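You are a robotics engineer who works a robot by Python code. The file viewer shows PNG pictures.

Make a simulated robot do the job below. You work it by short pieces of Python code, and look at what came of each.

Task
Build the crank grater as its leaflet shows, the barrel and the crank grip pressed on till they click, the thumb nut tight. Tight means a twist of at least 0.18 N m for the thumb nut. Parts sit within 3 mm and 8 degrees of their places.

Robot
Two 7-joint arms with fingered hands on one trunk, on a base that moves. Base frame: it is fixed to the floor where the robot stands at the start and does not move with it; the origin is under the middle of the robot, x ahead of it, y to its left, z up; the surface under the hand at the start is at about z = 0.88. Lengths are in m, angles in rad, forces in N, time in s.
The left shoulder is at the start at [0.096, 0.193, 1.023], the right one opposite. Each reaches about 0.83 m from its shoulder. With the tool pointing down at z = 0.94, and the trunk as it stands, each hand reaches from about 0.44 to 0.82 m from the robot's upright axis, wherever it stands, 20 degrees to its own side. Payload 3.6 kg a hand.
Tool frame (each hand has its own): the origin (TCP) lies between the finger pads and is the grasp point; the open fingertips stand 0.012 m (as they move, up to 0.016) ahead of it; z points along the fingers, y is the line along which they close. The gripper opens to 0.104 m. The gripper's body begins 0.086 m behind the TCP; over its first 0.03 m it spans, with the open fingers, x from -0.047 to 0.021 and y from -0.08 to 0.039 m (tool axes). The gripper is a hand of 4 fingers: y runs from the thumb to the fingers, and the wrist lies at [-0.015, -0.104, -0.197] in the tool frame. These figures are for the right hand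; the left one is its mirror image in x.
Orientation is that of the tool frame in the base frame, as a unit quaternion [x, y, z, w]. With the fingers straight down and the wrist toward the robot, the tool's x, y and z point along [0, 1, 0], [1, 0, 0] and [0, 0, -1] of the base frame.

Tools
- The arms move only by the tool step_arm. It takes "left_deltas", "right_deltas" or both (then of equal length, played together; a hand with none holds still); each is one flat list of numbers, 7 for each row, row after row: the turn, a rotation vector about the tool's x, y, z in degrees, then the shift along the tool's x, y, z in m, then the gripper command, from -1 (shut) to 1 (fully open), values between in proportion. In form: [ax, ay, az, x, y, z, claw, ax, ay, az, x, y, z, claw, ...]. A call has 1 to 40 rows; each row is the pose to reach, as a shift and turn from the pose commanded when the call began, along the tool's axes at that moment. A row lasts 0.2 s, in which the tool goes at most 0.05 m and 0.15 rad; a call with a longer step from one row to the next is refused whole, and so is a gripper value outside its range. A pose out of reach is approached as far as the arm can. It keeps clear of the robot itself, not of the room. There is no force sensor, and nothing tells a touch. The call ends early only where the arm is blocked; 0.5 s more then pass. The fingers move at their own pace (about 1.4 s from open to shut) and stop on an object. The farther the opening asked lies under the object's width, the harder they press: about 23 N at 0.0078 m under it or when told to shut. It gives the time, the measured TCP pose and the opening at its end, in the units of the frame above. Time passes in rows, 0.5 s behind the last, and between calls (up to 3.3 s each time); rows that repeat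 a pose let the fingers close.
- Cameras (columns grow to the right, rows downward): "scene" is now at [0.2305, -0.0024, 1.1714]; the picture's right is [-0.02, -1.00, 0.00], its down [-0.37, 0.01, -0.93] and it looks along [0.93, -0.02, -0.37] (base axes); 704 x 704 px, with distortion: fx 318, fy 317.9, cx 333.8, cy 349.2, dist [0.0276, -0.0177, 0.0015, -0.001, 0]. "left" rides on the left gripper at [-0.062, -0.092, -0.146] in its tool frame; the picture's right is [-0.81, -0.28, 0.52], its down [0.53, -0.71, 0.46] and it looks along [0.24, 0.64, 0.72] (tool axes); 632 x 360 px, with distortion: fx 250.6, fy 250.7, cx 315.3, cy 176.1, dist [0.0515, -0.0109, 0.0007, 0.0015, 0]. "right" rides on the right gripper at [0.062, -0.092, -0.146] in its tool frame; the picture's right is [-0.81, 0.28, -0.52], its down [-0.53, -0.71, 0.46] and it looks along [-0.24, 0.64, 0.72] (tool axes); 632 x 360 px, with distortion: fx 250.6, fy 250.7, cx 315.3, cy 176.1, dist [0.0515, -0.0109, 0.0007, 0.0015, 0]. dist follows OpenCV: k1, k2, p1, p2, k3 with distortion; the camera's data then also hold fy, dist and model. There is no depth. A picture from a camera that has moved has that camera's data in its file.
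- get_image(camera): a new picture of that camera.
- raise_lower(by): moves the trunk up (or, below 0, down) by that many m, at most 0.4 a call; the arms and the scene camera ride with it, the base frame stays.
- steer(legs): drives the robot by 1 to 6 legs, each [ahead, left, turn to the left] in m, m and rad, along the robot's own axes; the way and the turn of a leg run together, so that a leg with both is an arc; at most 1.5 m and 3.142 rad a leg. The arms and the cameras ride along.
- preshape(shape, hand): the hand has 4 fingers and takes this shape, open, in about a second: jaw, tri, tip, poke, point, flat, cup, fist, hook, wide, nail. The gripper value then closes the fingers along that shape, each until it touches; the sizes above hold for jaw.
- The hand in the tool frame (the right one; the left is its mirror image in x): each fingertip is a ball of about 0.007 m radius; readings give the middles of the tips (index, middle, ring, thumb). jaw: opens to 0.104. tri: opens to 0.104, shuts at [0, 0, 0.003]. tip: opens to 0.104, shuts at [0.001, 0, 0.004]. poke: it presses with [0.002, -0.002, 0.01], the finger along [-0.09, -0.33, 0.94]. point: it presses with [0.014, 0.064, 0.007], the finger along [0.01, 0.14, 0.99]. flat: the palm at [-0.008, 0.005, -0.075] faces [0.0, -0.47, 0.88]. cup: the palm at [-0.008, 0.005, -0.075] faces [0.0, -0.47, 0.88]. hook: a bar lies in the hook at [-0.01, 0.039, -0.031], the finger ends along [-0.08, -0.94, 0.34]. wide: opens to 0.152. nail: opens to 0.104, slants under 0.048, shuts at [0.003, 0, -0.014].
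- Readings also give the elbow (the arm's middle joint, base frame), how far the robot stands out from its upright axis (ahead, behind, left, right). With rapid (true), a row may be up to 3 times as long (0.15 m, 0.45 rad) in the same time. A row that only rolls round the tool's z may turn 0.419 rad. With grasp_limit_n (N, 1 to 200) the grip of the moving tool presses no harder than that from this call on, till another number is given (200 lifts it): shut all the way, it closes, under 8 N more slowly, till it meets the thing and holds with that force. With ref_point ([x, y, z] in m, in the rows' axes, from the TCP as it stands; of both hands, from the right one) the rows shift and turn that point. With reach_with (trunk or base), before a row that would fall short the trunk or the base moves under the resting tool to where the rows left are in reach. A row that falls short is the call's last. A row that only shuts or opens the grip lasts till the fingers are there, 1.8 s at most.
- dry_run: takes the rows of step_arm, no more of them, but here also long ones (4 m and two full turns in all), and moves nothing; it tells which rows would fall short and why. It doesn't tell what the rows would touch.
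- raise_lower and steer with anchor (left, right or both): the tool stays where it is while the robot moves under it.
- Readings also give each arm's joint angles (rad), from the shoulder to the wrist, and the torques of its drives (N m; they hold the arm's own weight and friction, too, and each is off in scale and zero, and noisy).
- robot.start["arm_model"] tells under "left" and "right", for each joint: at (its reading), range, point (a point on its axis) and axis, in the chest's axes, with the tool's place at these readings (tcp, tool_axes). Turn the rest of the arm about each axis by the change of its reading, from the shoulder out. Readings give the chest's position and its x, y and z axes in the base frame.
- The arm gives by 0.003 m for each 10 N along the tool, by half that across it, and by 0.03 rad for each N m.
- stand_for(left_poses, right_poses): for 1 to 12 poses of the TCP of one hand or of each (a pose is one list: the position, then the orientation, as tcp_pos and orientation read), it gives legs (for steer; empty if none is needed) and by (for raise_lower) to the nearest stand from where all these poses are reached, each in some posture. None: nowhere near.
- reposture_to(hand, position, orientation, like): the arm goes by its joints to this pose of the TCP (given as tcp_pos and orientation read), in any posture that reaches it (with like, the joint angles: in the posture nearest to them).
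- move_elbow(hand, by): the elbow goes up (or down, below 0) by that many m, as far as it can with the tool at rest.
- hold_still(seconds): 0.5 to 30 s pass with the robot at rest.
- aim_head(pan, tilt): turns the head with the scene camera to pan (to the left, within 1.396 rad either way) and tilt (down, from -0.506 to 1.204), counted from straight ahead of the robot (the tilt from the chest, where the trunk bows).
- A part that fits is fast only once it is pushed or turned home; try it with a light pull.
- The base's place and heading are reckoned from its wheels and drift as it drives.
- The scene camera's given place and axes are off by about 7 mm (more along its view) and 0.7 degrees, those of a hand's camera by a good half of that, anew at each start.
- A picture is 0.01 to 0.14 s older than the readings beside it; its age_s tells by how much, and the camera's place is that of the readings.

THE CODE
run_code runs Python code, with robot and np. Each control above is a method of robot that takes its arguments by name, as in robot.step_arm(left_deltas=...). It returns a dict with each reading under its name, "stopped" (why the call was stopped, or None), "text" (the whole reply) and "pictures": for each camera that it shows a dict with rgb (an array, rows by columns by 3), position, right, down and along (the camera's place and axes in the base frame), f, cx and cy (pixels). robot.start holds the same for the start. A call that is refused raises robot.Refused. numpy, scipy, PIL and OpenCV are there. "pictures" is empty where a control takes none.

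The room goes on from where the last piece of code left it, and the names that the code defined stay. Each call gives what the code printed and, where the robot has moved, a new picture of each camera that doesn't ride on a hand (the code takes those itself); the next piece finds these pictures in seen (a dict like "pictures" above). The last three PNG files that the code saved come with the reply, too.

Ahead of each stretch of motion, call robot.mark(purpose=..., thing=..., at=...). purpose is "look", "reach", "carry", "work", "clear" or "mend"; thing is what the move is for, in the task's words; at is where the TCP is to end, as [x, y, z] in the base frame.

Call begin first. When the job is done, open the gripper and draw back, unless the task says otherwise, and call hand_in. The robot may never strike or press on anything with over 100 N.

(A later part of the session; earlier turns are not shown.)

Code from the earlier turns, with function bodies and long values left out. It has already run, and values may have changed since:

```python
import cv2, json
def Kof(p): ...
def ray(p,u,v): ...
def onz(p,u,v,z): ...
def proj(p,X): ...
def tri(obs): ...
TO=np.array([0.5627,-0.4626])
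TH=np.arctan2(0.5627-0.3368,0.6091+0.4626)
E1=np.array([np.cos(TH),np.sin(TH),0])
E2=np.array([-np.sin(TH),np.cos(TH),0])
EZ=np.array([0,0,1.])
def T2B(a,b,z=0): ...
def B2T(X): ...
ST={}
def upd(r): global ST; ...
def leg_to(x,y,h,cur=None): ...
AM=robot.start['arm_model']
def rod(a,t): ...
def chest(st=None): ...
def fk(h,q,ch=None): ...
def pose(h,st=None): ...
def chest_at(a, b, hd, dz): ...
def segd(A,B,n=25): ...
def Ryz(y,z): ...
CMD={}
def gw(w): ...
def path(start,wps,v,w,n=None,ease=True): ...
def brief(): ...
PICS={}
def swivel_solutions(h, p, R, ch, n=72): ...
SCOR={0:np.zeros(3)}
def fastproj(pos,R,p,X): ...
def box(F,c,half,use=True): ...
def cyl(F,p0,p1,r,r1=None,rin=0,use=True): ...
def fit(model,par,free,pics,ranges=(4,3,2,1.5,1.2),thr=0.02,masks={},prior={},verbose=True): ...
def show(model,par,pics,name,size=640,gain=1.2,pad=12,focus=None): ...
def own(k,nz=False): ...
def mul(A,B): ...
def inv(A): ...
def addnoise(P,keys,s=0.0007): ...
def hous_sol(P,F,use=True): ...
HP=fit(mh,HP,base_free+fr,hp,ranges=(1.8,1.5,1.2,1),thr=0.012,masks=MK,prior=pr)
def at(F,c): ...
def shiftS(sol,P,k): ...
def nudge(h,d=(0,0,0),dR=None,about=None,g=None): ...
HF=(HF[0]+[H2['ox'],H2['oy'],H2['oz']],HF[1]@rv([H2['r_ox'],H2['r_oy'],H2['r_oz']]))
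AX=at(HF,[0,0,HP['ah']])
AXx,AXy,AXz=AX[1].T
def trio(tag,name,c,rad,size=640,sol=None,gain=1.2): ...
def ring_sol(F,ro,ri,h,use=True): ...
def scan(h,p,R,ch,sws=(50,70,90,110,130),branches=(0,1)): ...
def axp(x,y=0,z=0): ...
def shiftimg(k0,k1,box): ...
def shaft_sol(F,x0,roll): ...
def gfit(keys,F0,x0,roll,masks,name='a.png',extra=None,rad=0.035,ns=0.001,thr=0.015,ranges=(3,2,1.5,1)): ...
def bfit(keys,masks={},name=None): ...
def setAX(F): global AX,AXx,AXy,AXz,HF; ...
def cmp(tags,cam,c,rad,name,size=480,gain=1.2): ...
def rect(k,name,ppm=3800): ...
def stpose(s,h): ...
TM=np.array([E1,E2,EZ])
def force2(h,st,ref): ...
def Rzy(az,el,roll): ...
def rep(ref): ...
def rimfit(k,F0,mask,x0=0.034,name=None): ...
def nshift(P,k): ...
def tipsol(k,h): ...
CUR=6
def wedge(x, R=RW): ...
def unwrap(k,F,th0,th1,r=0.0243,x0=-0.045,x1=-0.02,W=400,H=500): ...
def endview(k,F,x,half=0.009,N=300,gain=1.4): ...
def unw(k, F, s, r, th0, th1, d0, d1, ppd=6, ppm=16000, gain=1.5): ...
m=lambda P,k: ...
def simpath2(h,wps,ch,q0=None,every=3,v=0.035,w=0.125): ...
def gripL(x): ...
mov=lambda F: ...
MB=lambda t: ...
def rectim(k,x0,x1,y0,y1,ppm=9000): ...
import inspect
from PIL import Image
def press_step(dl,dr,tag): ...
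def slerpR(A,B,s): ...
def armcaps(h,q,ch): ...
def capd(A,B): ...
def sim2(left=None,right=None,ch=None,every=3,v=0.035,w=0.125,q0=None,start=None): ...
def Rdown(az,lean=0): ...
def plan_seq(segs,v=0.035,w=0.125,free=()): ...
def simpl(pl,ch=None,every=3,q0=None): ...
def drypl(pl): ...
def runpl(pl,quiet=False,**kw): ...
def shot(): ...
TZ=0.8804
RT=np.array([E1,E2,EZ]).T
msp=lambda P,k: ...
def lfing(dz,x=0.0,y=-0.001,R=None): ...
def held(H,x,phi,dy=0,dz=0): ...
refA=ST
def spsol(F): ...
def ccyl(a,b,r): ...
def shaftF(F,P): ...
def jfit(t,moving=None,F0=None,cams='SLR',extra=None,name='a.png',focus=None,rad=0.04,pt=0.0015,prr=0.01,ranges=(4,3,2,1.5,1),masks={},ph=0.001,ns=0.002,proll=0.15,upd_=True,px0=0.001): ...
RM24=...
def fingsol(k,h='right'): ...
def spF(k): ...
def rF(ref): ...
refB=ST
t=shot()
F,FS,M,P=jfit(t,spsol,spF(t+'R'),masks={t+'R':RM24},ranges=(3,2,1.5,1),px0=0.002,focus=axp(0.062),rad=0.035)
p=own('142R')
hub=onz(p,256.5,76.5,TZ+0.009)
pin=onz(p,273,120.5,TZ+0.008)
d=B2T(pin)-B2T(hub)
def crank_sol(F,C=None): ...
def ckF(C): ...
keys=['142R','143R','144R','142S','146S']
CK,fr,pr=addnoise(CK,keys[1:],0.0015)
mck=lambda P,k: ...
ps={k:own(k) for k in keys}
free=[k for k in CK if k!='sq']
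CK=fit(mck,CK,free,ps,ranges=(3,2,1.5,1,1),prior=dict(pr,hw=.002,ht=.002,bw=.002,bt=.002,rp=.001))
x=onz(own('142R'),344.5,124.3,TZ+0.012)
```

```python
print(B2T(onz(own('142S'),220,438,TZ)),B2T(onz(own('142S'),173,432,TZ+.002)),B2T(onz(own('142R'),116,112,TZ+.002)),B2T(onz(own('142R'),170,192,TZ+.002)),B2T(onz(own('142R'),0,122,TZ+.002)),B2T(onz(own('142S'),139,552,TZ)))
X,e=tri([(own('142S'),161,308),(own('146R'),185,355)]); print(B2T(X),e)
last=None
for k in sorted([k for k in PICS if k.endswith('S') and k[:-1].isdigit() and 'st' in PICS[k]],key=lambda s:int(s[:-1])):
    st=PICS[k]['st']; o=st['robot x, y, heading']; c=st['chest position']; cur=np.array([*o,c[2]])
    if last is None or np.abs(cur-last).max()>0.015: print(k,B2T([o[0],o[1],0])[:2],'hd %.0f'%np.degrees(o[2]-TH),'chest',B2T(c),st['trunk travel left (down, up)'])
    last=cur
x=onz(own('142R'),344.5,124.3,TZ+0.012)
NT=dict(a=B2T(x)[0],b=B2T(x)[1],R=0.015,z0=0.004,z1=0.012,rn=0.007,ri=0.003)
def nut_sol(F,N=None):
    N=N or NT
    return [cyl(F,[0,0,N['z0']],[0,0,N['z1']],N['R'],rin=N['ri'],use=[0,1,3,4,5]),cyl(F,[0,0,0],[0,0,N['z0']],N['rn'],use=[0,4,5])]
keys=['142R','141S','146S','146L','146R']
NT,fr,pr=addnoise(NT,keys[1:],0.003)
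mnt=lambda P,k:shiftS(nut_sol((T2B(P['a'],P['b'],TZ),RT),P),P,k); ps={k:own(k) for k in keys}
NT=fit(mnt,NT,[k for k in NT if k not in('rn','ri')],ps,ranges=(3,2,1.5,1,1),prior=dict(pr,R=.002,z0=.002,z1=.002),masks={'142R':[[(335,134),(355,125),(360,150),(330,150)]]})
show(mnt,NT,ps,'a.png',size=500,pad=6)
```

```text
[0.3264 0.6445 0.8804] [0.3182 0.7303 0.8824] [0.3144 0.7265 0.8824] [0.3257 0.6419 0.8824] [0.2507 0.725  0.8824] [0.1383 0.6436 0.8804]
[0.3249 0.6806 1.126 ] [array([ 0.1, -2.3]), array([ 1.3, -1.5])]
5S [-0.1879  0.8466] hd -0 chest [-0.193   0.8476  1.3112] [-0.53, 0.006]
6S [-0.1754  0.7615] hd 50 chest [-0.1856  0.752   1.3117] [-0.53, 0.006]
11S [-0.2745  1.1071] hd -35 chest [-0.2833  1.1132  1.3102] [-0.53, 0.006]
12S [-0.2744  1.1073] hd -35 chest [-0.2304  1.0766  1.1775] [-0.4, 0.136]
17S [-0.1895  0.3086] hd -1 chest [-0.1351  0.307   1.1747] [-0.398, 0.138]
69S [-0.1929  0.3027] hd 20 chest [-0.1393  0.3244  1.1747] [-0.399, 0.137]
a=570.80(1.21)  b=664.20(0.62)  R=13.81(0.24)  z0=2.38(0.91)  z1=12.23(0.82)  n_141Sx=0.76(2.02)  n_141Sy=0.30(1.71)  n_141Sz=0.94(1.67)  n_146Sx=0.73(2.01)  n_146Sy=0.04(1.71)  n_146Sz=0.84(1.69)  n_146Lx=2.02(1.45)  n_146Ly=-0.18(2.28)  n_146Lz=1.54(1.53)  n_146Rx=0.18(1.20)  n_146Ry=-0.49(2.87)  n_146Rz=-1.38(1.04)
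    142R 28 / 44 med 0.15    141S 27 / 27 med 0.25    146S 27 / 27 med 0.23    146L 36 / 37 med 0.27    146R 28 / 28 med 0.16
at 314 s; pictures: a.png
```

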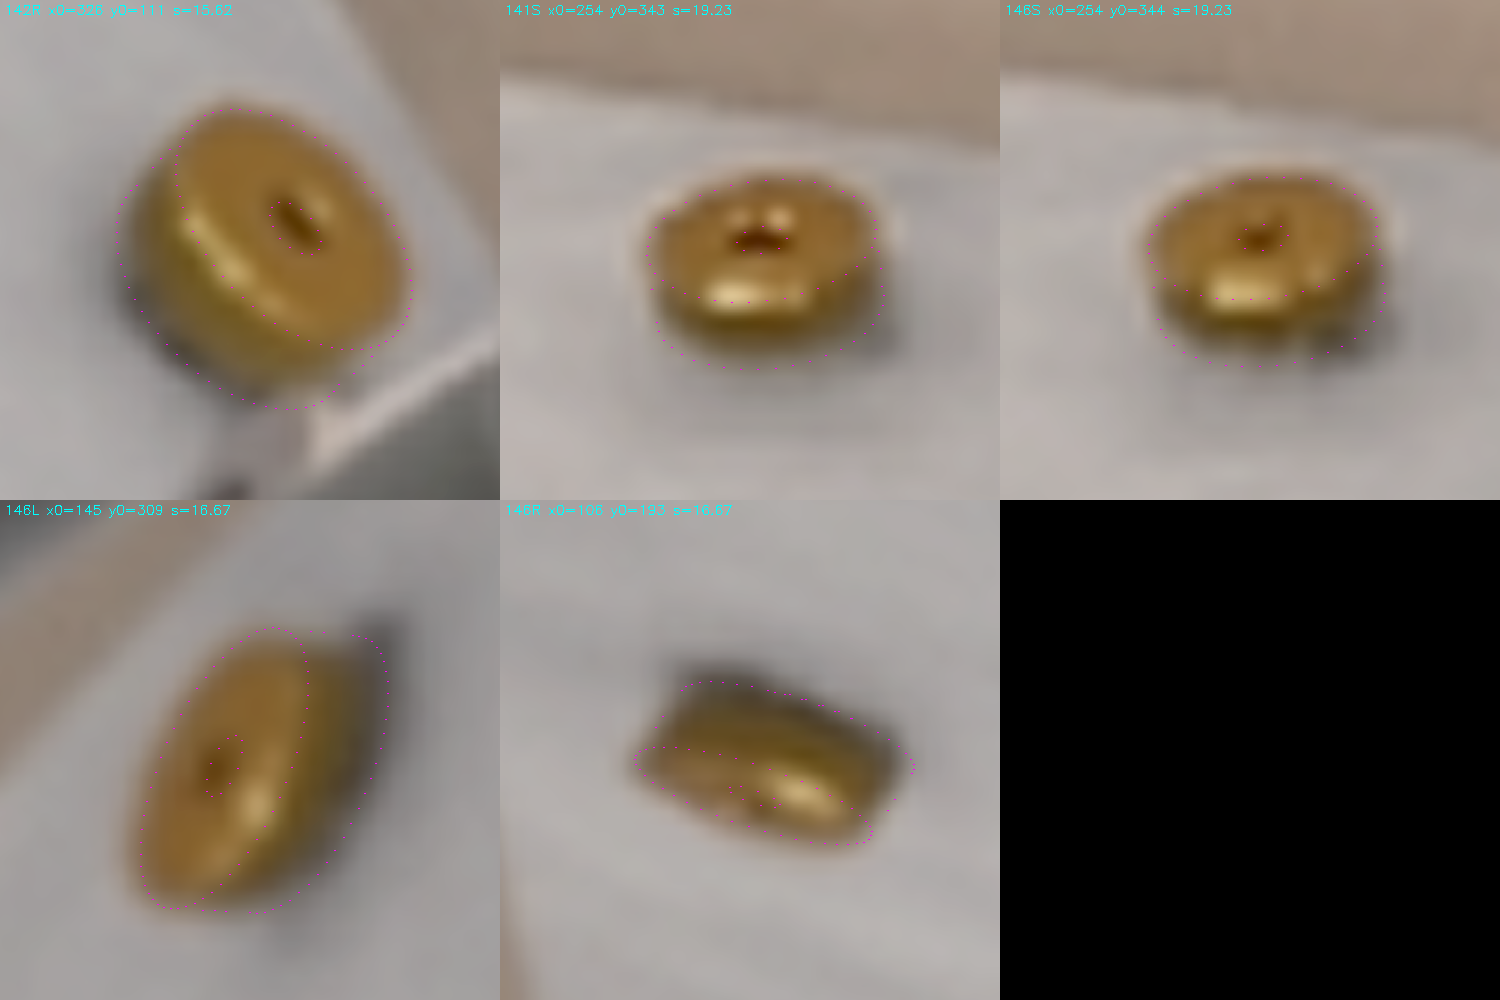

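```python
p=own('142S'); d=ray(p,161,308); o=p['position']; s=(0.6436-B2T(o)[1])/(d@E2); top=B2T(o+s*d); print(top)
LT=(top[0],top[2])
def leafd(X):
    X=np.atleast_2d(X); Y=(X-[TO[0],TO[1],0])@RT
    o=np.array([0.138,0,0.88]); u=np.array([LT[0]-0.138,0,LT[1]-0.88]); Ln=np.linalg.norm(u); u/=Ln
    s=np.clip((Y-o)@u,0,Ln); Q=o+s[:,None]*u; Q[:,1]=np.clip(Y[:,1],0.64,1.066); d1=np.linalg.norm(Y-Q,axis=1)
    o=np.array([0.318,0,0.88]); u=np.array([LT[0]-0.02-0.318,0,LT[1]-0.04-0.88]); Ln=np.linalg.norm(u); u/=Ln
    s=np.clip((Y-o)@u,0,Ln); Q=o+s[:,None]*u; Q[:,1]=np.clip(Y[:,1],0.725,0.98); return np.minimum(d1,np.linalg.norm(Y-Q,axis=1))
def armcaps(h,q,ch):
    p,R,pts=fk(h,q,ch); m=1 if h=='right' else -1; e,w=pts[3],pts[5]; f=pts[4]
    return [(pts[1],e,0.06),(e,f,0.055),(f+(w-f)*0.3,f+(w-f)*0.6,0.066),(w,w+1e-4,0.052),(w,p+R@[-0.012*m,0.0,-0.08],0.042),(p+R@[-0.012*m,0.0,-0.08],p,0.035),(p+R@[0.062*m,-0.092,-0.146],p+R@[0.03*m,-0.07,-0.14],0.022)]
def leafc(h,q,ch): return min(leafd(segd(c[0],c[1],10)).min()-c[2] for c in armcaps(h,q,ch))
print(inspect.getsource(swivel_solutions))
print(np.round(chest_at(-0.1929,0.3027,0.35,-0.137)[0]-chest()[0],3))
CF=ckF(CK)
lo,hi=np.array(AM['right']['range']).T
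def best(p,R,ch,h='right'):
    out=[]
    for sw,br,q,ok,pts in scan(h,p,R,ch,sws=(60,80,100,120),branches=(0,)):
        out.append((sw,ok,np.round(q,2),round(leafc(h,q,ch),3),np.round(B2T(pts[3]),2)))
    return out
for (a,b,hd,dz) in [(-0.193,0.303,70,-0.137),(-0.193,0.303,70,-0.25),(-0.18,0.42,60,-0.137),(-0.18,0.42,60,-0.22),(-0.18,0.50,60,-0.137),(-0.18,0.50,45,-0.22),(-0.18,0.5,75,-0.137)]:
    ch=chest_at(a,b,np.radians(hd),dz); print((a,b,hd,dz),'sh',np.round(B2T(fk('right',ST['right_joint angles'],ch)[2][1]),2))
    for x in (0.0,0.03):
        for r in best(at(CF,[x,0,0.0115])[0],Rdown(-10),ch): print('   ',x,r)
```

```text
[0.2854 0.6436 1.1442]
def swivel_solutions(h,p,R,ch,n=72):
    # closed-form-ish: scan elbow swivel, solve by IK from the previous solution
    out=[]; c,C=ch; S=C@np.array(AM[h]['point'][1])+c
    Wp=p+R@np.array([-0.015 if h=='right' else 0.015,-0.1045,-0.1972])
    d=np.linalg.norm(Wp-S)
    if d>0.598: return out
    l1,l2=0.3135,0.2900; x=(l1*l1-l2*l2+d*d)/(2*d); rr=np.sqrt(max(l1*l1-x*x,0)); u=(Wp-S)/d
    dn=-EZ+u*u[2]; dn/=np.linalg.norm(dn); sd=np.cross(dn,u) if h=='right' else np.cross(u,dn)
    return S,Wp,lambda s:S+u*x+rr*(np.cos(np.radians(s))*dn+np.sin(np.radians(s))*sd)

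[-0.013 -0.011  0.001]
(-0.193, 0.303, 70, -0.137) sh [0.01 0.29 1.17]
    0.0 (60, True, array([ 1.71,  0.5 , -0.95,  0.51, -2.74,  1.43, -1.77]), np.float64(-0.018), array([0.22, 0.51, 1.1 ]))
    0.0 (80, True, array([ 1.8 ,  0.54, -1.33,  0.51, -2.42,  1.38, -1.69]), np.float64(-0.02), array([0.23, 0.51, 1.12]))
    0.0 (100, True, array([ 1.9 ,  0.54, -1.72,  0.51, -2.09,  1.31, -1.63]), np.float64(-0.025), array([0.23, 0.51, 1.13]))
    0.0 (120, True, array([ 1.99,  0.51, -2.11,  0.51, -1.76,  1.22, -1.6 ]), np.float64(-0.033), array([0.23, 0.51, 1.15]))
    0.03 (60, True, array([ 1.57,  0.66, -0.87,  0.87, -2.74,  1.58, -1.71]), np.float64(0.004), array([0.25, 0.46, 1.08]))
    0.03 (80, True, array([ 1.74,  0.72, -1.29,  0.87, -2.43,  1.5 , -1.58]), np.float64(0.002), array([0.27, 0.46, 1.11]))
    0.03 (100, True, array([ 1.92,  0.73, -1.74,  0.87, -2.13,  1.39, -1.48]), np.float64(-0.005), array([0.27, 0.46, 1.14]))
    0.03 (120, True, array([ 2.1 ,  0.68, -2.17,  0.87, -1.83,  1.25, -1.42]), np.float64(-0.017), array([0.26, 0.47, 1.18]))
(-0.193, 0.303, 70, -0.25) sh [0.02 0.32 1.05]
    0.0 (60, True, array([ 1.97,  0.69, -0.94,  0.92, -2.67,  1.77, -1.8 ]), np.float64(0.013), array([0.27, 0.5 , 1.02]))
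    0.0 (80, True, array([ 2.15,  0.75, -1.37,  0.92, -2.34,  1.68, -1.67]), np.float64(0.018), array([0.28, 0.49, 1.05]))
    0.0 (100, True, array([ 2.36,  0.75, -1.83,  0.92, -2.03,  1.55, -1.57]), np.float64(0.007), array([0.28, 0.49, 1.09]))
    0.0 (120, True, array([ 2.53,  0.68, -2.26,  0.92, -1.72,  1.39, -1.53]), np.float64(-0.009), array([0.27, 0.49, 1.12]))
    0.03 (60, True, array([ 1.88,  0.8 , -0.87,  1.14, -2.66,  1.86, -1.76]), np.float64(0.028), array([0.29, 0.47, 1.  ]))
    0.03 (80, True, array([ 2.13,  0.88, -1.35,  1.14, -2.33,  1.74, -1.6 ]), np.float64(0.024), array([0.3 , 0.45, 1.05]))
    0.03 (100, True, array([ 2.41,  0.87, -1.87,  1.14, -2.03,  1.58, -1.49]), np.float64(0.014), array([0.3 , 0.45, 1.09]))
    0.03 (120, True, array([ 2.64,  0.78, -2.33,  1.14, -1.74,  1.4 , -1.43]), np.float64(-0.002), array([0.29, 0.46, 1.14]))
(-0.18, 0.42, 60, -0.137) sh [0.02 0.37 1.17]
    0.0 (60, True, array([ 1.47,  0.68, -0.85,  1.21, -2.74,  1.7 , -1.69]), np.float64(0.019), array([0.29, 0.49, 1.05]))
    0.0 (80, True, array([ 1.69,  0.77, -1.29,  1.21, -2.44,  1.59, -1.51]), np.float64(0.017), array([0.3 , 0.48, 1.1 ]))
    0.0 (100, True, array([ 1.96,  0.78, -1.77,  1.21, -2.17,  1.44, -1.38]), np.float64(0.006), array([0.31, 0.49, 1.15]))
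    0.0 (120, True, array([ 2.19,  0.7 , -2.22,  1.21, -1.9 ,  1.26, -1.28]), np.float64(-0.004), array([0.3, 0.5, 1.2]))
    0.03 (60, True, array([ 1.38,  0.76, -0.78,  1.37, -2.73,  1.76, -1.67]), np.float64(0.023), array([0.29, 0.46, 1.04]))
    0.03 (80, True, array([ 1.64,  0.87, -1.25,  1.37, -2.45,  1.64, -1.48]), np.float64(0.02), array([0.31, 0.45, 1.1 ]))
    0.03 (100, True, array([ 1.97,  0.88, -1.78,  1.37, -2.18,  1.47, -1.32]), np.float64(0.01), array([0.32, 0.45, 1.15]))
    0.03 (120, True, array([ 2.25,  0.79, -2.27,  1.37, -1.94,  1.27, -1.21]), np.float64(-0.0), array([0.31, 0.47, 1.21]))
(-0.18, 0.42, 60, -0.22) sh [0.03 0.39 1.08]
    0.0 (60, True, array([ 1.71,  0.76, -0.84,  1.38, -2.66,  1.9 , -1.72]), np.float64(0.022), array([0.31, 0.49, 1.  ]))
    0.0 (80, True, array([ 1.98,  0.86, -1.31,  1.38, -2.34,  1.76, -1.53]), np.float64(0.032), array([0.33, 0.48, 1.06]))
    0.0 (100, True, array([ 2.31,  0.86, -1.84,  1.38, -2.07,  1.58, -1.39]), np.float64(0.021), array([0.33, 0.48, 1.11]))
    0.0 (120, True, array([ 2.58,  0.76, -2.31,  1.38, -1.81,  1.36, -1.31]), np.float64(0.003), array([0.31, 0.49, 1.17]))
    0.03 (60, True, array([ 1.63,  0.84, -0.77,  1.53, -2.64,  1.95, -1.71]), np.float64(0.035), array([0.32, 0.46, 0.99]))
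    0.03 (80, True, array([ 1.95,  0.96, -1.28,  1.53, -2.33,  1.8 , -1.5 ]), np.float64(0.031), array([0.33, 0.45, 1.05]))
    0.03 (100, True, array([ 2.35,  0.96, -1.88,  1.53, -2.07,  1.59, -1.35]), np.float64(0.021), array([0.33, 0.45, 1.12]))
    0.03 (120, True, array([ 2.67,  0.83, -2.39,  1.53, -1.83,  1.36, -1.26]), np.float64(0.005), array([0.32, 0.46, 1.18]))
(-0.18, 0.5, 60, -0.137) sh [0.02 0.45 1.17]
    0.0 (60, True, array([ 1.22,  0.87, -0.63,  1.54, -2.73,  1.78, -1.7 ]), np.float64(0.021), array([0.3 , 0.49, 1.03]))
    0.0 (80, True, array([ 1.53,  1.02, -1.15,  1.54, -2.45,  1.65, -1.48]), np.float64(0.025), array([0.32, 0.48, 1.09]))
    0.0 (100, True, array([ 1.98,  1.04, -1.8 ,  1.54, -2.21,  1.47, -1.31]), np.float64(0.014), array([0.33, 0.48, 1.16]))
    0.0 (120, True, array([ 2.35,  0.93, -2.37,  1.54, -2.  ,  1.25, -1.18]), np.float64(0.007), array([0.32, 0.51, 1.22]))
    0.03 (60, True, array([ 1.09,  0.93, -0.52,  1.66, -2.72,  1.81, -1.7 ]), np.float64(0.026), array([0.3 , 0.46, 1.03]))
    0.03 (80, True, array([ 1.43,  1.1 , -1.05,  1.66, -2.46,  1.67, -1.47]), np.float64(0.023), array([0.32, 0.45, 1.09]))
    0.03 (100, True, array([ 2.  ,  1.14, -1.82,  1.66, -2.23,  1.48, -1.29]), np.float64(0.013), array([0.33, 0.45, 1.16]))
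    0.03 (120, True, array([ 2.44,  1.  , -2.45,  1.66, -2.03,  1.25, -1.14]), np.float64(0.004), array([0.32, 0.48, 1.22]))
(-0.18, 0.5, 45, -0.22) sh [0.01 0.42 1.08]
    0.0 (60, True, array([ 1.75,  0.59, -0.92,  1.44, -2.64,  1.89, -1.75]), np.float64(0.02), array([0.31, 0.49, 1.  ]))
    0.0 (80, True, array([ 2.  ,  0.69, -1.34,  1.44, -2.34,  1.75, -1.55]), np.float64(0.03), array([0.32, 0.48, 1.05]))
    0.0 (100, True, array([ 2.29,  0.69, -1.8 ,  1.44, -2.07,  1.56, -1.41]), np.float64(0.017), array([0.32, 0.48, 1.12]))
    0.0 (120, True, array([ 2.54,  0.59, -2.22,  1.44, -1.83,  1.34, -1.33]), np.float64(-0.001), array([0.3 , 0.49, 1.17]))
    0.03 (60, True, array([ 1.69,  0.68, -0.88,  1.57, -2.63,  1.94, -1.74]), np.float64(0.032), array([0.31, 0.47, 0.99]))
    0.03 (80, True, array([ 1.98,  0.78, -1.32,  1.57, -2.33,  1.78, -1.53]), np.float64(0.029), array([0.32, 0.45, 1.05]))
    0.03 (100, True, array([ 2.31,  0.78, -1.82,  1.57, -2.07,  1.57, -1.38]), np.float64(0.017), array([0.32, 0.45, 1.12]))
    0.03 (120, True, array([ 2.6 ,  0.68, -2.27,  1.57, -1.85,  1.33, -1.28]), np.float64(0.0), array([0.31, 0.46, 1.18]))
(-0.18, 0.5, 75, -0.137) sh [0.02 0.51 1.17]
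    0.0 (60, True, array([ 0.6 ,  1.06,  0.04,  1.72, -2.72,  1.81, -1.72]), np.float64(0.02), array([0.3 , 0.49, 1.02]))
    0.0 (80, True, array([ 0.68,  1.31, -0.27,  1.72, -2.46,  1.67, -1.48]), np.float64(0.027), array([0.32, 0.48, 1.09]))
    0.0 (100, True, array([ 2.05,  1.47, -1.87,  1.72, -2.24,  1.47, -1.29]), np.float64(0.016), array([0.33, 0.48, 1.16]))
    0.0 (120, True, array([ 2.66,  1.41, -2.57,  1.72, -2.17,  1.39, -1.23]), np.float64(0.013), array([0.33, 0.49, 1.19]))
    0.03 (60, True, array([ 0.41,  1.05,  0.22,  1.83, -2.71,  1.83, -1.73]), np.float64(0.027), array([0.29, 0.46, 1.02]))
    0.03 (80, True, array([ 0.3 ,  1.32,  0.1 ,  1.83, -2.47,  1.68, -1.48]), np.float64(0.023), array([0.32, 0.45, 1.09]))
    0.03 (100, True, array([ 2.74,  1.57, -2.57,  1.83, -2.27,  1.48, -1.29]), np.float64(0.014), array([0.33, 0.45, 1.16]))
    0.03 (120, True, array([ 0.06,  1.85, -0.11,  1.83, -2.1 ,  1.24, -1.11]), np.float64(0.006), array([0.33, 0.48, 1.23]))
at 314 s; pictures: none, as the robot has not moved
```

```python
k='146S'; st=PICS[k]['st']; _,_,pts=fk('left',st['left_joint angles'],chest(st)); p=own(k)
im=p['rgb'].copy()
f,w=pts[4],pts[5]; e=pts[3]
for s,r in [(0.0,0.04),(0.15,0.045),(0.3,0.055),(0.45,0.06),(0.6,0.055),(0.75,0.04),(1.0,0.04)]:
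    c=f+(w-f)*s; u=(w-f)/np.linalg.norm(w-f); d=c-p['position']; n=np.cross(u,d); n/=np.linalg.norm(n); dist=np.linalg.norm(d-u*(d@u)); b=-(d-u*(d@u))/dist
    for rr,col in((r,(0,255,0)),(r+0.01,(255,255,0))):
        for sg in(1,-1):
            X=c+rr*(sg*n*np.sqrt(1-(rr/dist)**2)+b*rr/dist); uv=proj(p,X)[0]; cv2.circle(im,tuple(int(x) for x in uv),2,col,-1)
    cv2.circle(im,tuple(int(x) for x in proj(p,c)[0]),3,(255,0,0),-1)
Image.fromarray(cv2.resize(im[:420],None,fx=2,fy=2,interpolation=cv2.INTER_CUBIC)).save('a.png'); print(np.linalg.norm(w-f),np.linalg.norm(f-e),B2T([0,0,0]),np.degrees(TH))
```

```text
0.19578008513681833 0.09665919165471716 [-0.4552  0.5687  0.    ] 11.902937596342344
at 314 s; pictures: a.png
```

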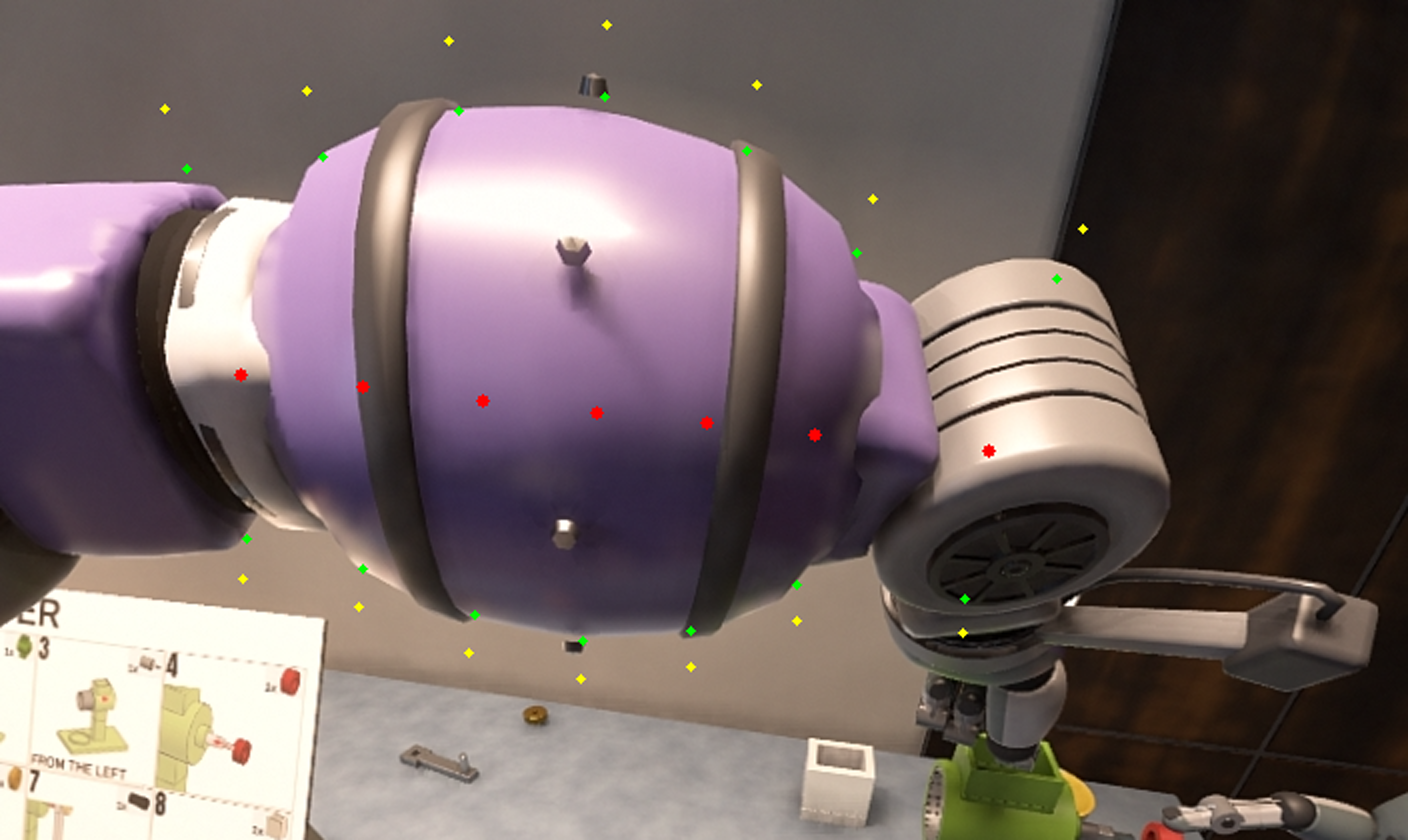

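```python
def armcaps(h,q,ch):
    p,R,pts=fk(h,q,ch); m=1 if h=='right' else -1; e,w=pts[3],pts[5]; f=pts[4]
    return [(pts[1],e,0.055),(e,f,0.052),(f+(w-f)*0.4,f+(w-f)*0.5,0.063),(w,w+1e-4,0.046),(w,p+R@[-0.012*m,0.0,-0.08],0.04),(p+R@[-0.012*m,0.0,-0.08],p+R@[0,0,-0.02],0.033),(p+R@[0.062*m,-0.092,-0.146],p+R@[0.03*m,-0.07,-0.14],0.022)]
def odo(a,b,hd): X=T2B(a,b,0); return (X[0],X[1],TH+np.radians(hd))
def basemove(o0,o1):
    R=rod(EZ,o1[2]-o0[2]); return (np.array([o1[0],o1[1],0])-R@np.array([o0[0],o0[1],0]),R)
def arc(o0,leg,s):
    x,y,th=np.array(leg)*s
    V=np.array([[np.sin(th)/th,-(1-np.cos(th))/th],[(1-np.cos(th))/th,np.sin(th)/th]]) if abs(th)>1e-6 else np.eye(2)
    d=np.array([[np.cos(o0[2]),-np.sin(o0[2])],[np.sin(o0[2]),np.cos(o0[2])]])@V@[x,y]; return (o0[0]+d[0],o0[1]+d[1],o0[2]+th)
def gratc(h,q,ch):
    cs=armcaps(h,q,ch); G=[(axp(-.03),axp(.035),.035),(axp(-.015,0,.03),axp(.015,0,.03),.028),(axp(.04),axp(.085),.012)]
    return capd(cs,G)
OA=tuple(ST['robot x, y, heading']); OB=odo(-0.178,0.50,58); legAB=leg_to(*OB); print(legAB,[np.round(B2T([*arc(OA,legAB,s)[:2],0])[:2],3) for s in(0,.25,.5,.75,1)])
MAB=basemove(OA,OB)
carB=(T2B(0.40,0.52,1.125),Rdown(15)); carA=mul(inv(MAB),carB); print(B2T(carA[0]))
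pr0,Rr0=CMD['right']; pl0,Rl0=CMD['left']; Rpk=Rdown(-15,40); ppk=T2B(0.20,0.48,1.255)
segs1=[dict(right=[(pr0+AXx*0.042,Rr0,gw(0.034),0.015)],left=[(pl0+EZ*0.055,Rl0,-1)]),
       dict(right=[(axp(0.16,-0.02,0.04),slerpR(Rr0,carA[1],0.4),gw(0.036)),(*carA,gw(0.036))],left=[(T2B(0.27,0.33,1.17),slerpR(Rl0,Rpk,0.35),-1),(ppk,Rpk,-1)],ease=True)]
pl1=plan_seq(segs1); q=simpl(pl1,every=3); drypl(pl1)
for s in np.linspace(0,1,7):
    ch=mul(basemove(OA,arc(OA,legAB,s)),chest()); print(round(s,2),[ (round(leafc(h,q[h],ch),3),round(gratc(h,q[h],ch),3)) for h in('left','right')],np.round(B2T(fk('right',q['right'],ch)[0]),2),np.round(B2T(fk('right',q['right'],ch)[2][3]),2))
chB=ch; Rck=Rdown(-102.4+90,-1.5); gp=at(CF,[0.0,0,0.011])[0]
wps=[(T2B(0.45,0.62,1.02),Rdown(5),gw(0.036)),(gp+EZ*0.06+E1*0.015-E2*0.02,Rdown(-6),gw(0.036)),(gp+EZ*0.025,Rck,gw(0.036)),(gp,Rck,gw(0.036))]
q2=simpl({'right':path((*carB,0),wps,0.035,0.125)},ch=chB,q0=q,every=1)
```

```text
[0.1377643928794276, 0.14722175767087406, 0.6710364178723048] [array([-0.193,  0.303]), array([-0.177,  0.35 ]), array([-0.169,  0.4  ]), array([-0.169,  0.45 ]), array([-0.178,  0.5  ])]
[ 0.2722 -0.041   1.125 ]
0  | l [0.3  0.27 1.05] [ 2.4  0.  -1.7  1.7  1.3 -1.1  1.2] e0.000 elb[0.1  0.59 1.28] leaf 0.177 | r [0.36 0.15 1.02] [ 1.4  1.5 -1.   1.6 -0.6  1.3 -1.3] e0.000 elb[ 0.09 -0.13  1.15] leaf 0.488 | arms 0.089
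3  | l [0.3  0.27 1.1 ] [ 2.5  0.1 -1.6  1.7  1.4 -1.1  1.1] e0.000 elb[0.08 0.59 1.3 ] leaf 0.196 | r [0.36 0.12 1.02] [ 1.4  1.5 -1.   1.5 -0.7  1.4 -1.4] e0.000 elb[ 0.08 -0.13  1.15] leaf 0.519 | arms 0.139
6  | l [0.28 0.3  1.14] [ 2.6  0.2 -1.6  1.9  1.3 -1.1  1.2] e0.000 elb[0.06 0.63 1.31] leaf 0.215 | r [0.35 0.1  1.04] [ 1.5  1.5 -0.9  1.5 -1.   1.6 -1.4] e0.000 elb[ 0.08 -0.13  1.16] leaf 0.526 | arms 0.192
9  | l [0.27 0.34 1.17] [ 2.6  0.4 -1.5  2.   1.3 -1.1  1.2] e0.000 elb[0.03 0.67 1.32] leaf 0.236 | r [0.34 0.07 1.06] [ 1.6  1.5 -0.8  1.6 -1.2  1.7 -1.5] e0.000 elb[ 0.08 -0.13  1.17] leaf 0.526 | arms 0.200
12  | l [0.25 0.38 1.2 ] [ 2.6  0.5 -1.5  2.2  1.2 -1.1  1.3] e0.000 elb[-0.01  0.72  1.32] leaf 0.239 | r [0.32 0.04 1.08] [ 1.7  1.6 -0.8  1.8 -1.4  1.8 -1.7] e0.000 elb[ 0.06 -0.14  1.18] leaf 0.526 | arms 0.215
15  | l [0.23 0.42 1.22] [ 2.7  0.7 -1.5  2.3  1.1 -1.1  1.3] e0.000 elb[-0.05  0.76  1.31] leaf 0.212 | r [0.3  0.01 1.1 ] [ 1.7  1.7 -0.7  2.  -1.5  1.8 -1.9] e0.000 elb[ 0.03 -0.15  1.19] leaf 0.526 | arms 0.238
18  | l [0.21 0.46 1.25] [ 2.7  0.9 -1.4  2.4  1.1 -1.   1.2] e0.000 elb[-0.1   0.79  1.28] leaf 0.194 | r [ 0.28 -0.03  1.12] [ 1.8  1.9 -0.8  2.1 -1.7  1.7 -2.1] e0.000 elb[-0.03 -0.16  1.21] leaf 0.526 | arms 0.267
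20  | l [0.2  0.48 1.25] [ 2.7  1.  -1.4  2.4  1.1 -1.   1.2] e0.000 elb[-0.12  0.8   1.27] leaf 0.191 | r [ 0.27 -0.04  1.12] [ 1.8  2.  -0.8  2.2 -1.7  1.6 -2.2] e0.000 elb[-0.05 -0.16  1.21] leaf 0.526 | arms 0.275
0.0 [(np.float64(0.191), np.float64(0.304)), (np.float64(0.526), np.float64(0.197))] [ 0.27 -0.04  1.13] [-0.05 -0.16  1.21]
0.17 [(np.float64(0.153), np.float64(0.359)), (np.float64(0.473), np.float64(0.122))] [0.32 0.04 1.13] [ 0.01 -0.11  1.21]
0.33 [(np.float64(0.147), np.float64(0.418)), (np.float64(0.42), np.float64(0.066))] [0.36 0.13 1.13] [ 0.07 -0.05  1.21]
0.5 [(np.float64(0.166), np.float64(0.482)), (np.float64(0.344), np.float64(0.04))] [0.38 0.23 1.13] [0.12 0.01 1.21]
0.67 [(np.float64(0.194), np.float64(0.548)), (np.float64(0.265), np.float64(0.071))] [0.4  0.32 1.13] [0.16 0.08 1.21]
0.83 [(np.float64(0.229), np.float64(0.616)), (np.float64(0.191), np.float64(0.142))] [0.41 0.42 1.13] [0.19 0.15 1.21]
1.0 [(np.float64(0.271), np.float64(0.682)), (np.float64(0.13), np.float64(0.131))] [0.4  0.52 1.13] [0.22 0.22 1.21]
0  | r [0.41 0.53 1.11] [ 1.8  1.9 -0.8  2.2 -1.8  1.6 -2.1] e0.000 elb[0.23 0.23 1.21] leaf 0.112 | arms 0.275
1  | r [0.42 0.55 1.09] [ 1.7  1.9 -0.8  2.2 -1.9  1.6 -2. ] e0.000 elb[0.25 0.25 1.21] leaf 0.082 | arms 0.275
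2  | r [0.43 0.58 1.07] [ 1.7  1.8 -0.9  2.2 -1.9  1.6 -1.9] e0.000 elb[0.27 0.27 1.2 ] leaf 0.059 | arms 0.275
3  | r [0.44 0.6  1.04] [ 1.6  1.7 -0.9  2.1 -2.   1.6 -1.8] e0.000 elb[0.28 0.29 1.19] leaf 0.048 | arms 0.275
4  | r [0.45 0.62 1.02] [ 1.6  1.6 -0.9  2.1 -2.1  1.6 -1.8] e0.000 elb[0.3  0.32 1.17] leaf 0.049 | arms 0.275
5  | r [0.46 0.65 1.  ] [ 1.6  1.5 -1.   2.  -2.2  1.7 -1.7] e0.000 elb[0.31 0.35 1.15] leaf 0.044 | arms 0.275
6  | r [0.47 0.68 0.99] [ 1.6  1.3 -1.   1.9 -2.3  1.7 -1.7] e0.000 elb[0.32 0.38 1.14] leaf 0.041 | arms 0.275
7  | r [0.48 0.71 0.97] [ 1.6  1.2 -1.   1.8 -2.3  1.7 -1.7] e0.000 elb[0.33 0.42 1.12] leaf 0.027 | arms 0.275
8  | r [0.48 0.74 0.95] [ 1.6  1.1 -1.   1.7 -2.4  1.7 -1.6] e0.000 elb[0.33 0.45 1.11] leaf 0.024 | arms 0.275
9  | r [0.47 0.75 0.93] [ 1.6  1.  -1.1  1.6 -2.4  1.7 -1.5] e0.000 elb[0.33 0.47 1.1 ] leaf 0.024 | arms 0.275
10  | r [0.47 0.76 0.9 ] [ 1.6  1.  -1.1  1.6 -2.5  1.7 -1.5] e0.000 elb[0.33 0.48 1.09] leaf 0.030 | arms 0.275
11  | r [0.47 0.76 0.89] [ 1.6  1.  -1.1  1.6 -2.5  1.7 -1.5] e0.000 elb[0.32 0.48 1.08] leaf 0.034 | arms 0.275
at 314 s; pictures: scene
```

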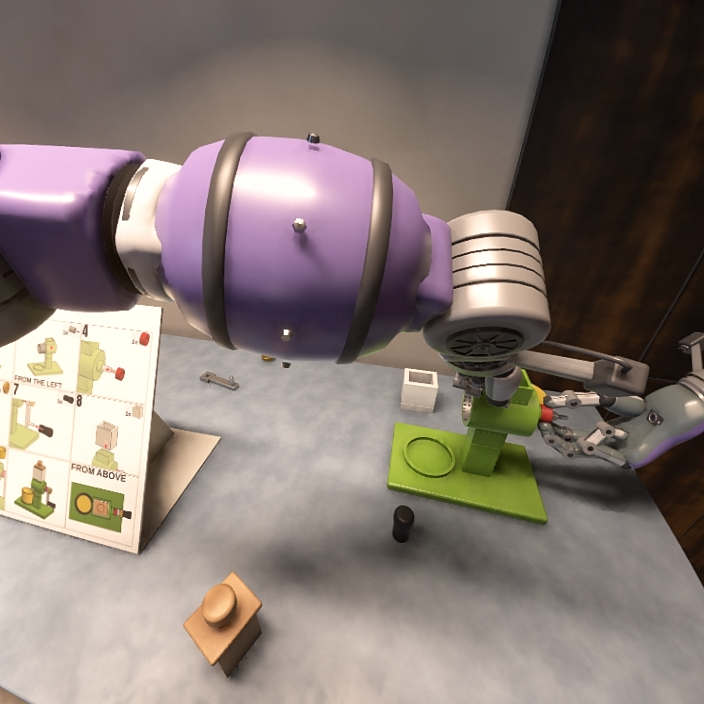

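```python
robot.mark(purpose='clear',thing='spacer',at=[float(x) for x in carA[0]])
runpl(plan_seq([dict(right=[nudge('right',-AXx*0.001)],n=1)]),quiet=True,grasp_limit_n=10)
runpl(plan_seq([dict(right=[nudge('right',g=gw(0.028))],n=1)]),quiet=True,grasp_limit_n=10)
pr0,Rr0=CMD['right']
segs1[0]['right']=[(pr0+AXx*0.043,Rr0,gw(0.034),0.015)]
runpl(plan_seq(segs1),grasp_limit_n=10)
t=shot(); trio(t,'a.png',axp(0.03),0.08,sol=hous_sol(HP,HF)+shaft_sol(HF,0.035,0.15)+ring_sol((axp(0.051),Ryz(AXy,AXx)),0.012,0.006,0.011))
```

```text
left T [0.2006 0.4789 1.2578] cmd-meas mm [-0.6  1.1 -2.8] 0.29deg w 0.0 q [2.599, 1.011, -1.335, 2.435, 1.127, -1.016, 1.178] elb [-0.118  0.799  1.267] leaf 0.356
right T [ 0.2719 -0.0425  1.1258] cmd-meas mm [ 0.3  1.5 -0.8] 0.06deg w 0.0349 q [1.791, 1.993, -0.78, 2.211, -1.7, 1.581, -2.157] elb [-0.055 -0.162  1.215] leaf 0.690
at 320 s; pictures: scene, a.png
```

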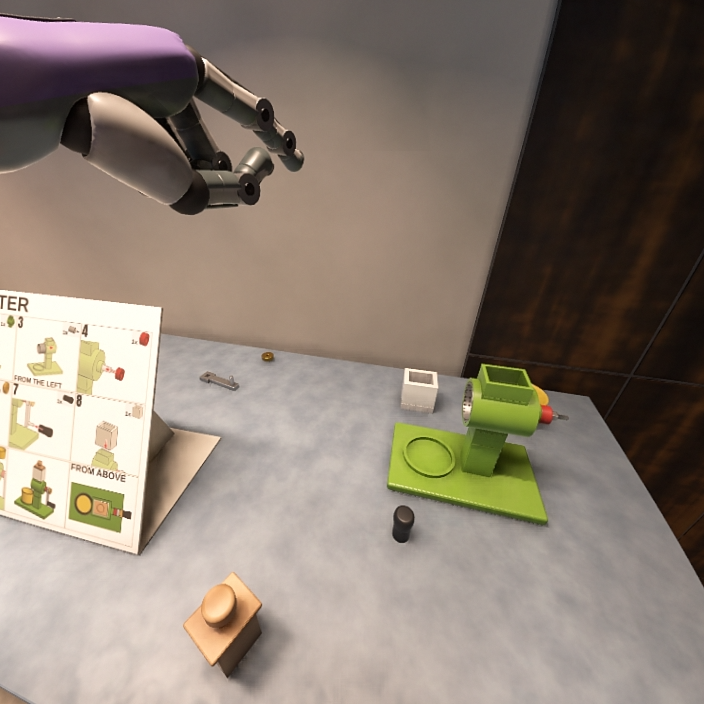

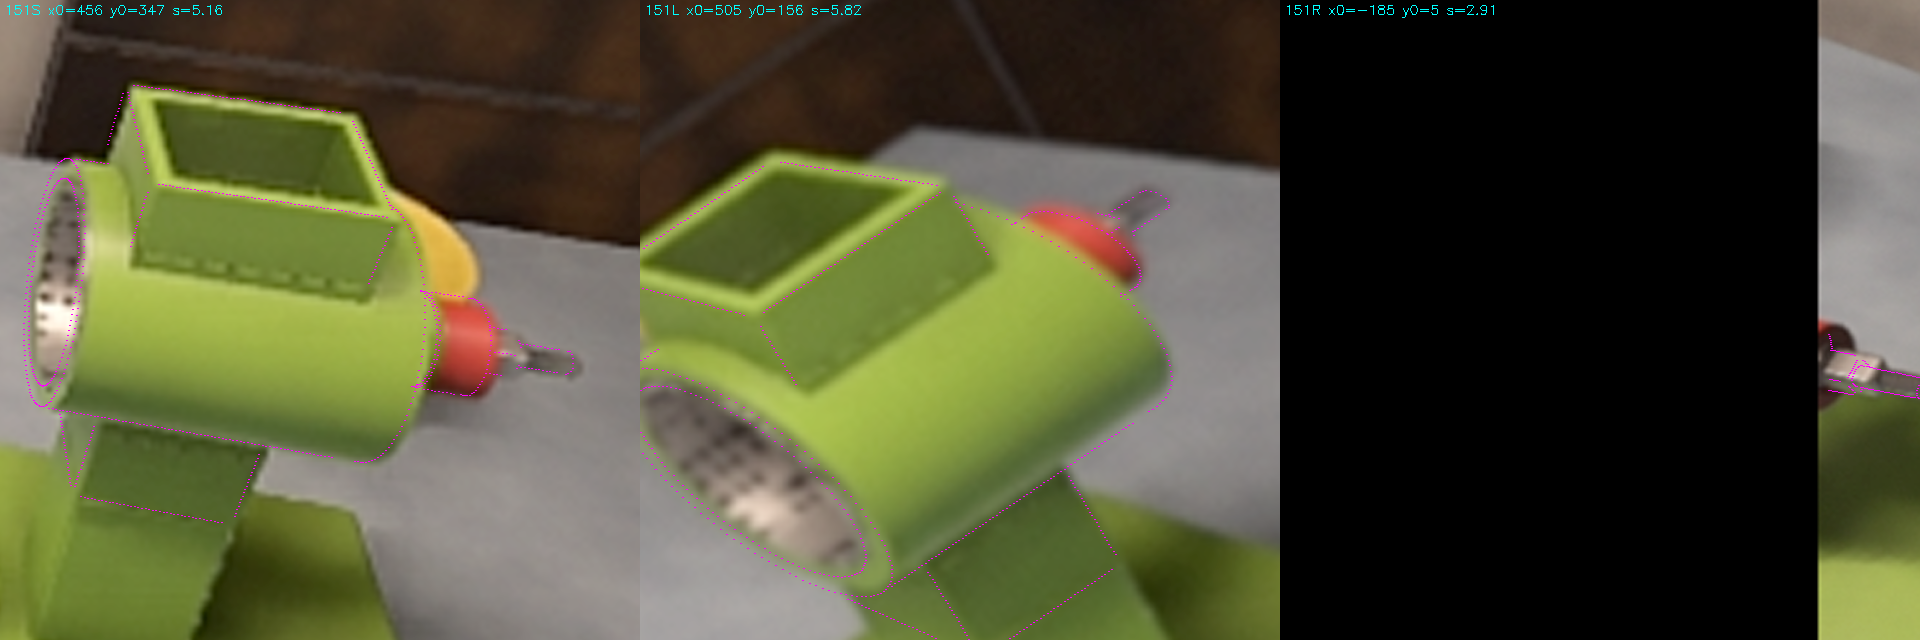

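```python
def drive(o):
    global CUR
    o0=tuple(ST['robot x, y, heading']); c0=chest(); r=upd(robot.steer(legs=[leg_to(*o)])); o1=tuple(ST['robot x, y, heading'])
    if r.get('stopped'): print('STOPPED',r['text'][:500])
    M_=basemove(o0,o1)
    for h in CMD: CMD[h]=mul(M_,CMD[h])
    n=max(SCOR)+1; SCOR[n]=SCOR[CUR].copy(); CUR=n
    print('odo',B2T([o1[0],o1[1],0])[:2],np.degrees(o1[2]-TH),'chest z',chest()[0][2]); brief()
print(type(SCOR))
robot.mark(purpose='reach',thing='crank',at=[float(x) for x in gp])
drive(OB); t=shot()
show(lambda P,k:crank_sol(CF)+nut_sol((T2B(NT['a'],NT['b'],TZ),RT)),{}, {k:own(k) for k in [t+'S',t+'R']},'a.png',size=800)
```

```text
<class 'dict'>
odo [-0.1744  0.5047] 57.82602607107885 chest z 1.1737
left T [0.0248 0.8819 1.2552] cmd-meas mm [-0.6  5.4 -0.2] 0.57deg w 0.0 q [2.599, 1.011, -1.337, 2.435, 1.129, -1.016, 1.178] elb [-0.423  0.936  1.266] leaf 0.495
right T [0.4042 0.5153 1.1267] cmd-meas mm [-0.6  7.7 -1.7] 0.07deg w 0.0349 q [1.791, 1.993, -0.78, 2.211, -1.7, 1.581, -2.155] elb [0.22  0.22  1.214] leaf 0.246
at 323 s; pictures: scene, a.png
```

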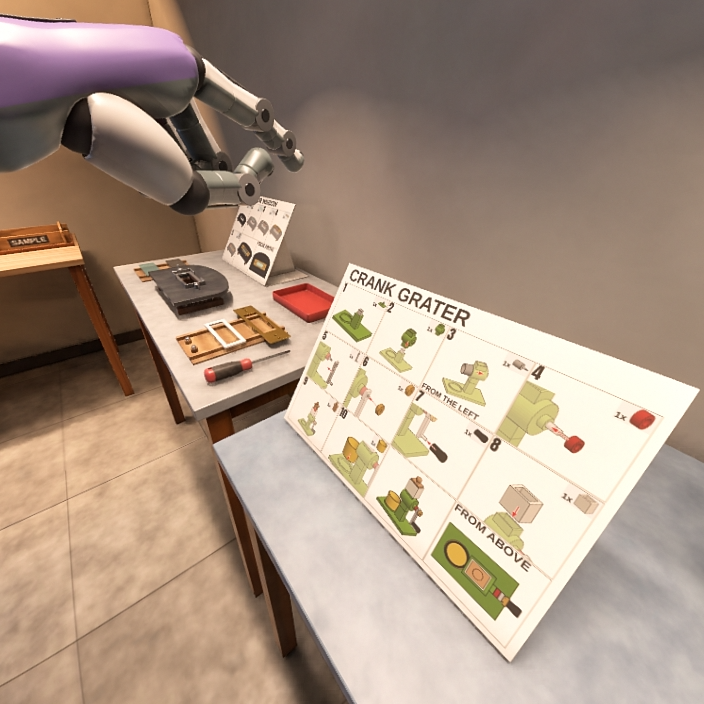

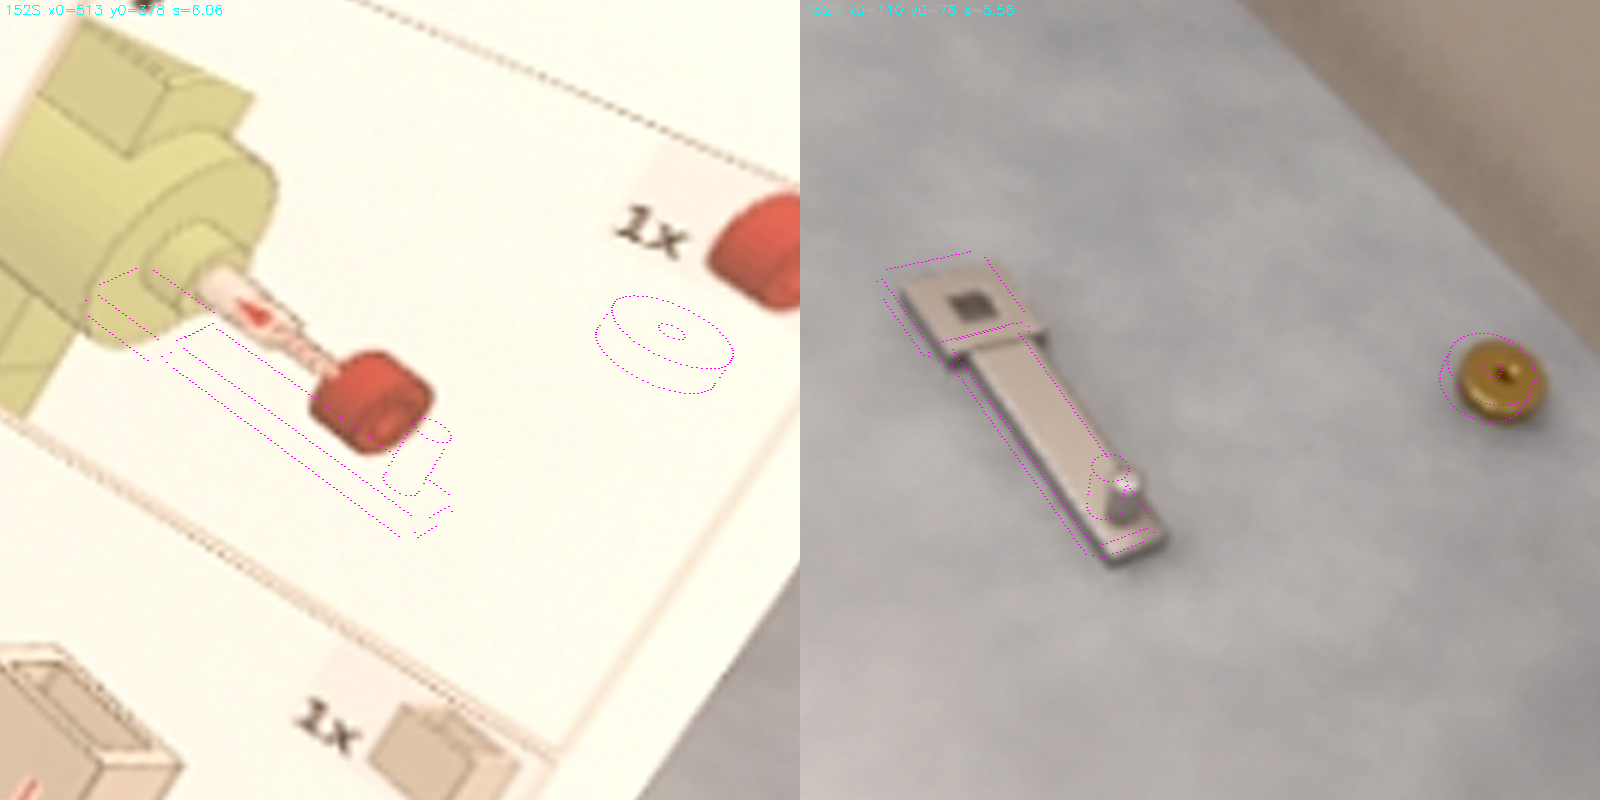

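```python
def keepoff(st0,C0):
    for h in CMD: CMD[h]=mul(pose(h),mul(inv(stpose(st0,h)),C0[h]))
keepoff(PICS['151S']['st'],{'left':(ppk,Rpk),'right':carA})
def drive(o):
    global CUR
    st0=ST; C0=dict(CMD); r=upd(robot.steer(legs=[leg_to(*o)])); o1=tuple(ST['robot x, y, heading'])
    if r.get('stopped'): print('STOPPED',r['text'][:500])
    keepoff(st0,C0)
    n=max(SCOR)+1; SCOR[n]=SCOR[CUR].copy(); CUR=n
    print('odo',B2T([o1[0],o1[1],0])[:2],np.degrees(o1[2]-TH),'chest z',chest()[0][2]); brief()
p=own('152S'); src=np.float32([[349,263],[699,390],[510,661],[284,418]]); 
und=cv2.undistortPoints(src[:,None],Kof(p),np.array(p['dist'],float),P=Kof(p))[:,0]
Wd,Hd=2110,1520; Hm=cv2.getPerspectiveTransform(np.float32([[0,0],[Wd,0],[Wd,Hd],[0,Hd]]),und)
xs,ys=np.meshgrid(np.arange(Wd),np.arange(Hd)); Q=np.stack([xs,ys,np.ones_like(xs)],-1)@Hm.T; Q=Q[...,:2]/Q[...,2:]
K=Kof(p); Xc=np.stack([(Q[...,0]-K[0,2])/K[0,0],(Q[...,1]-K[1,2])/K[1,1],np.ones_like(xs)],-1).reshape(-1,3)
uv=fastproj(np.zeros(3),np.eye(3),p,Xc)[0].reshape(Hd,Wd,2).astype(np.float32)
im=cv2.remap(p['rgb'],uv[...,0],uv[...,1],cv2.INTER_LANCZOS4); im=(255*(im/255.)**1.8).astype(np.uint8); Image.fromarray(im).save('a.png')
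print(B2T(onz(p,510,661,TZ)),B2T(onz(p,284,418,TZ))); d=ray(p,699,390); o=p['position']; print(B2T(o+d*(1.144-o[2])/d[2]))
C2=dict(CK); C2['a']+=0.004; C2['b']-=0.004
C2=fit(lambda P,k:crank_sol(ckF(P),P),C2,['a','b','r_az'],{'152R':own('152R')},ranges=(4,3,2,1.5,1))
show(lambda P,k:crank_sol(ckF(P),P),C2,{'152R':own('152R')},'b.png',size=600)
```

```text
[0.1373 0.6385 0.8804] [0.133  1.0625 0.8804]
[0.2854 0.6397 1.144 ]
a=472.02(0.21)  b=755.29(0.25)  r_az=-102.75(0.26)
    152R 116 / 118 med 0.10
at 323 s; pictures: b.png
```

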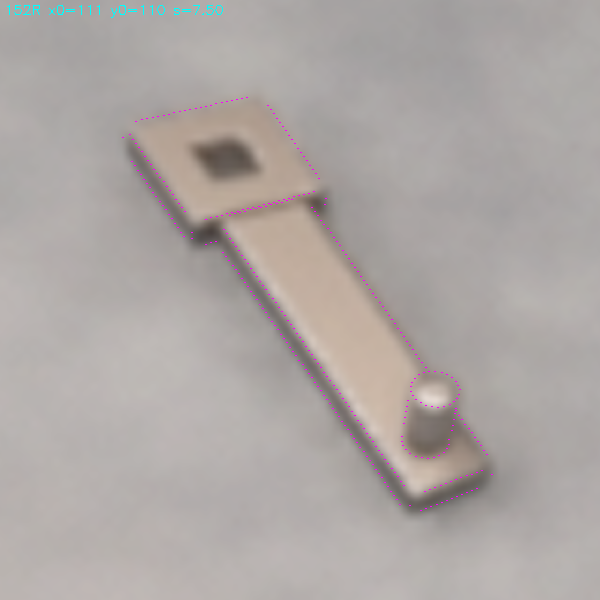

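```python
Image.fromarray(im).resize((1688,1216),Image.LANCZOS).save('c.png')
Image.fromarray(im[560:1460,1050:2080]).resize((1545,1350),Image.LANCZOS).save('a.png')
```

```text
at 323 s; pictures: c.png, a.png
```

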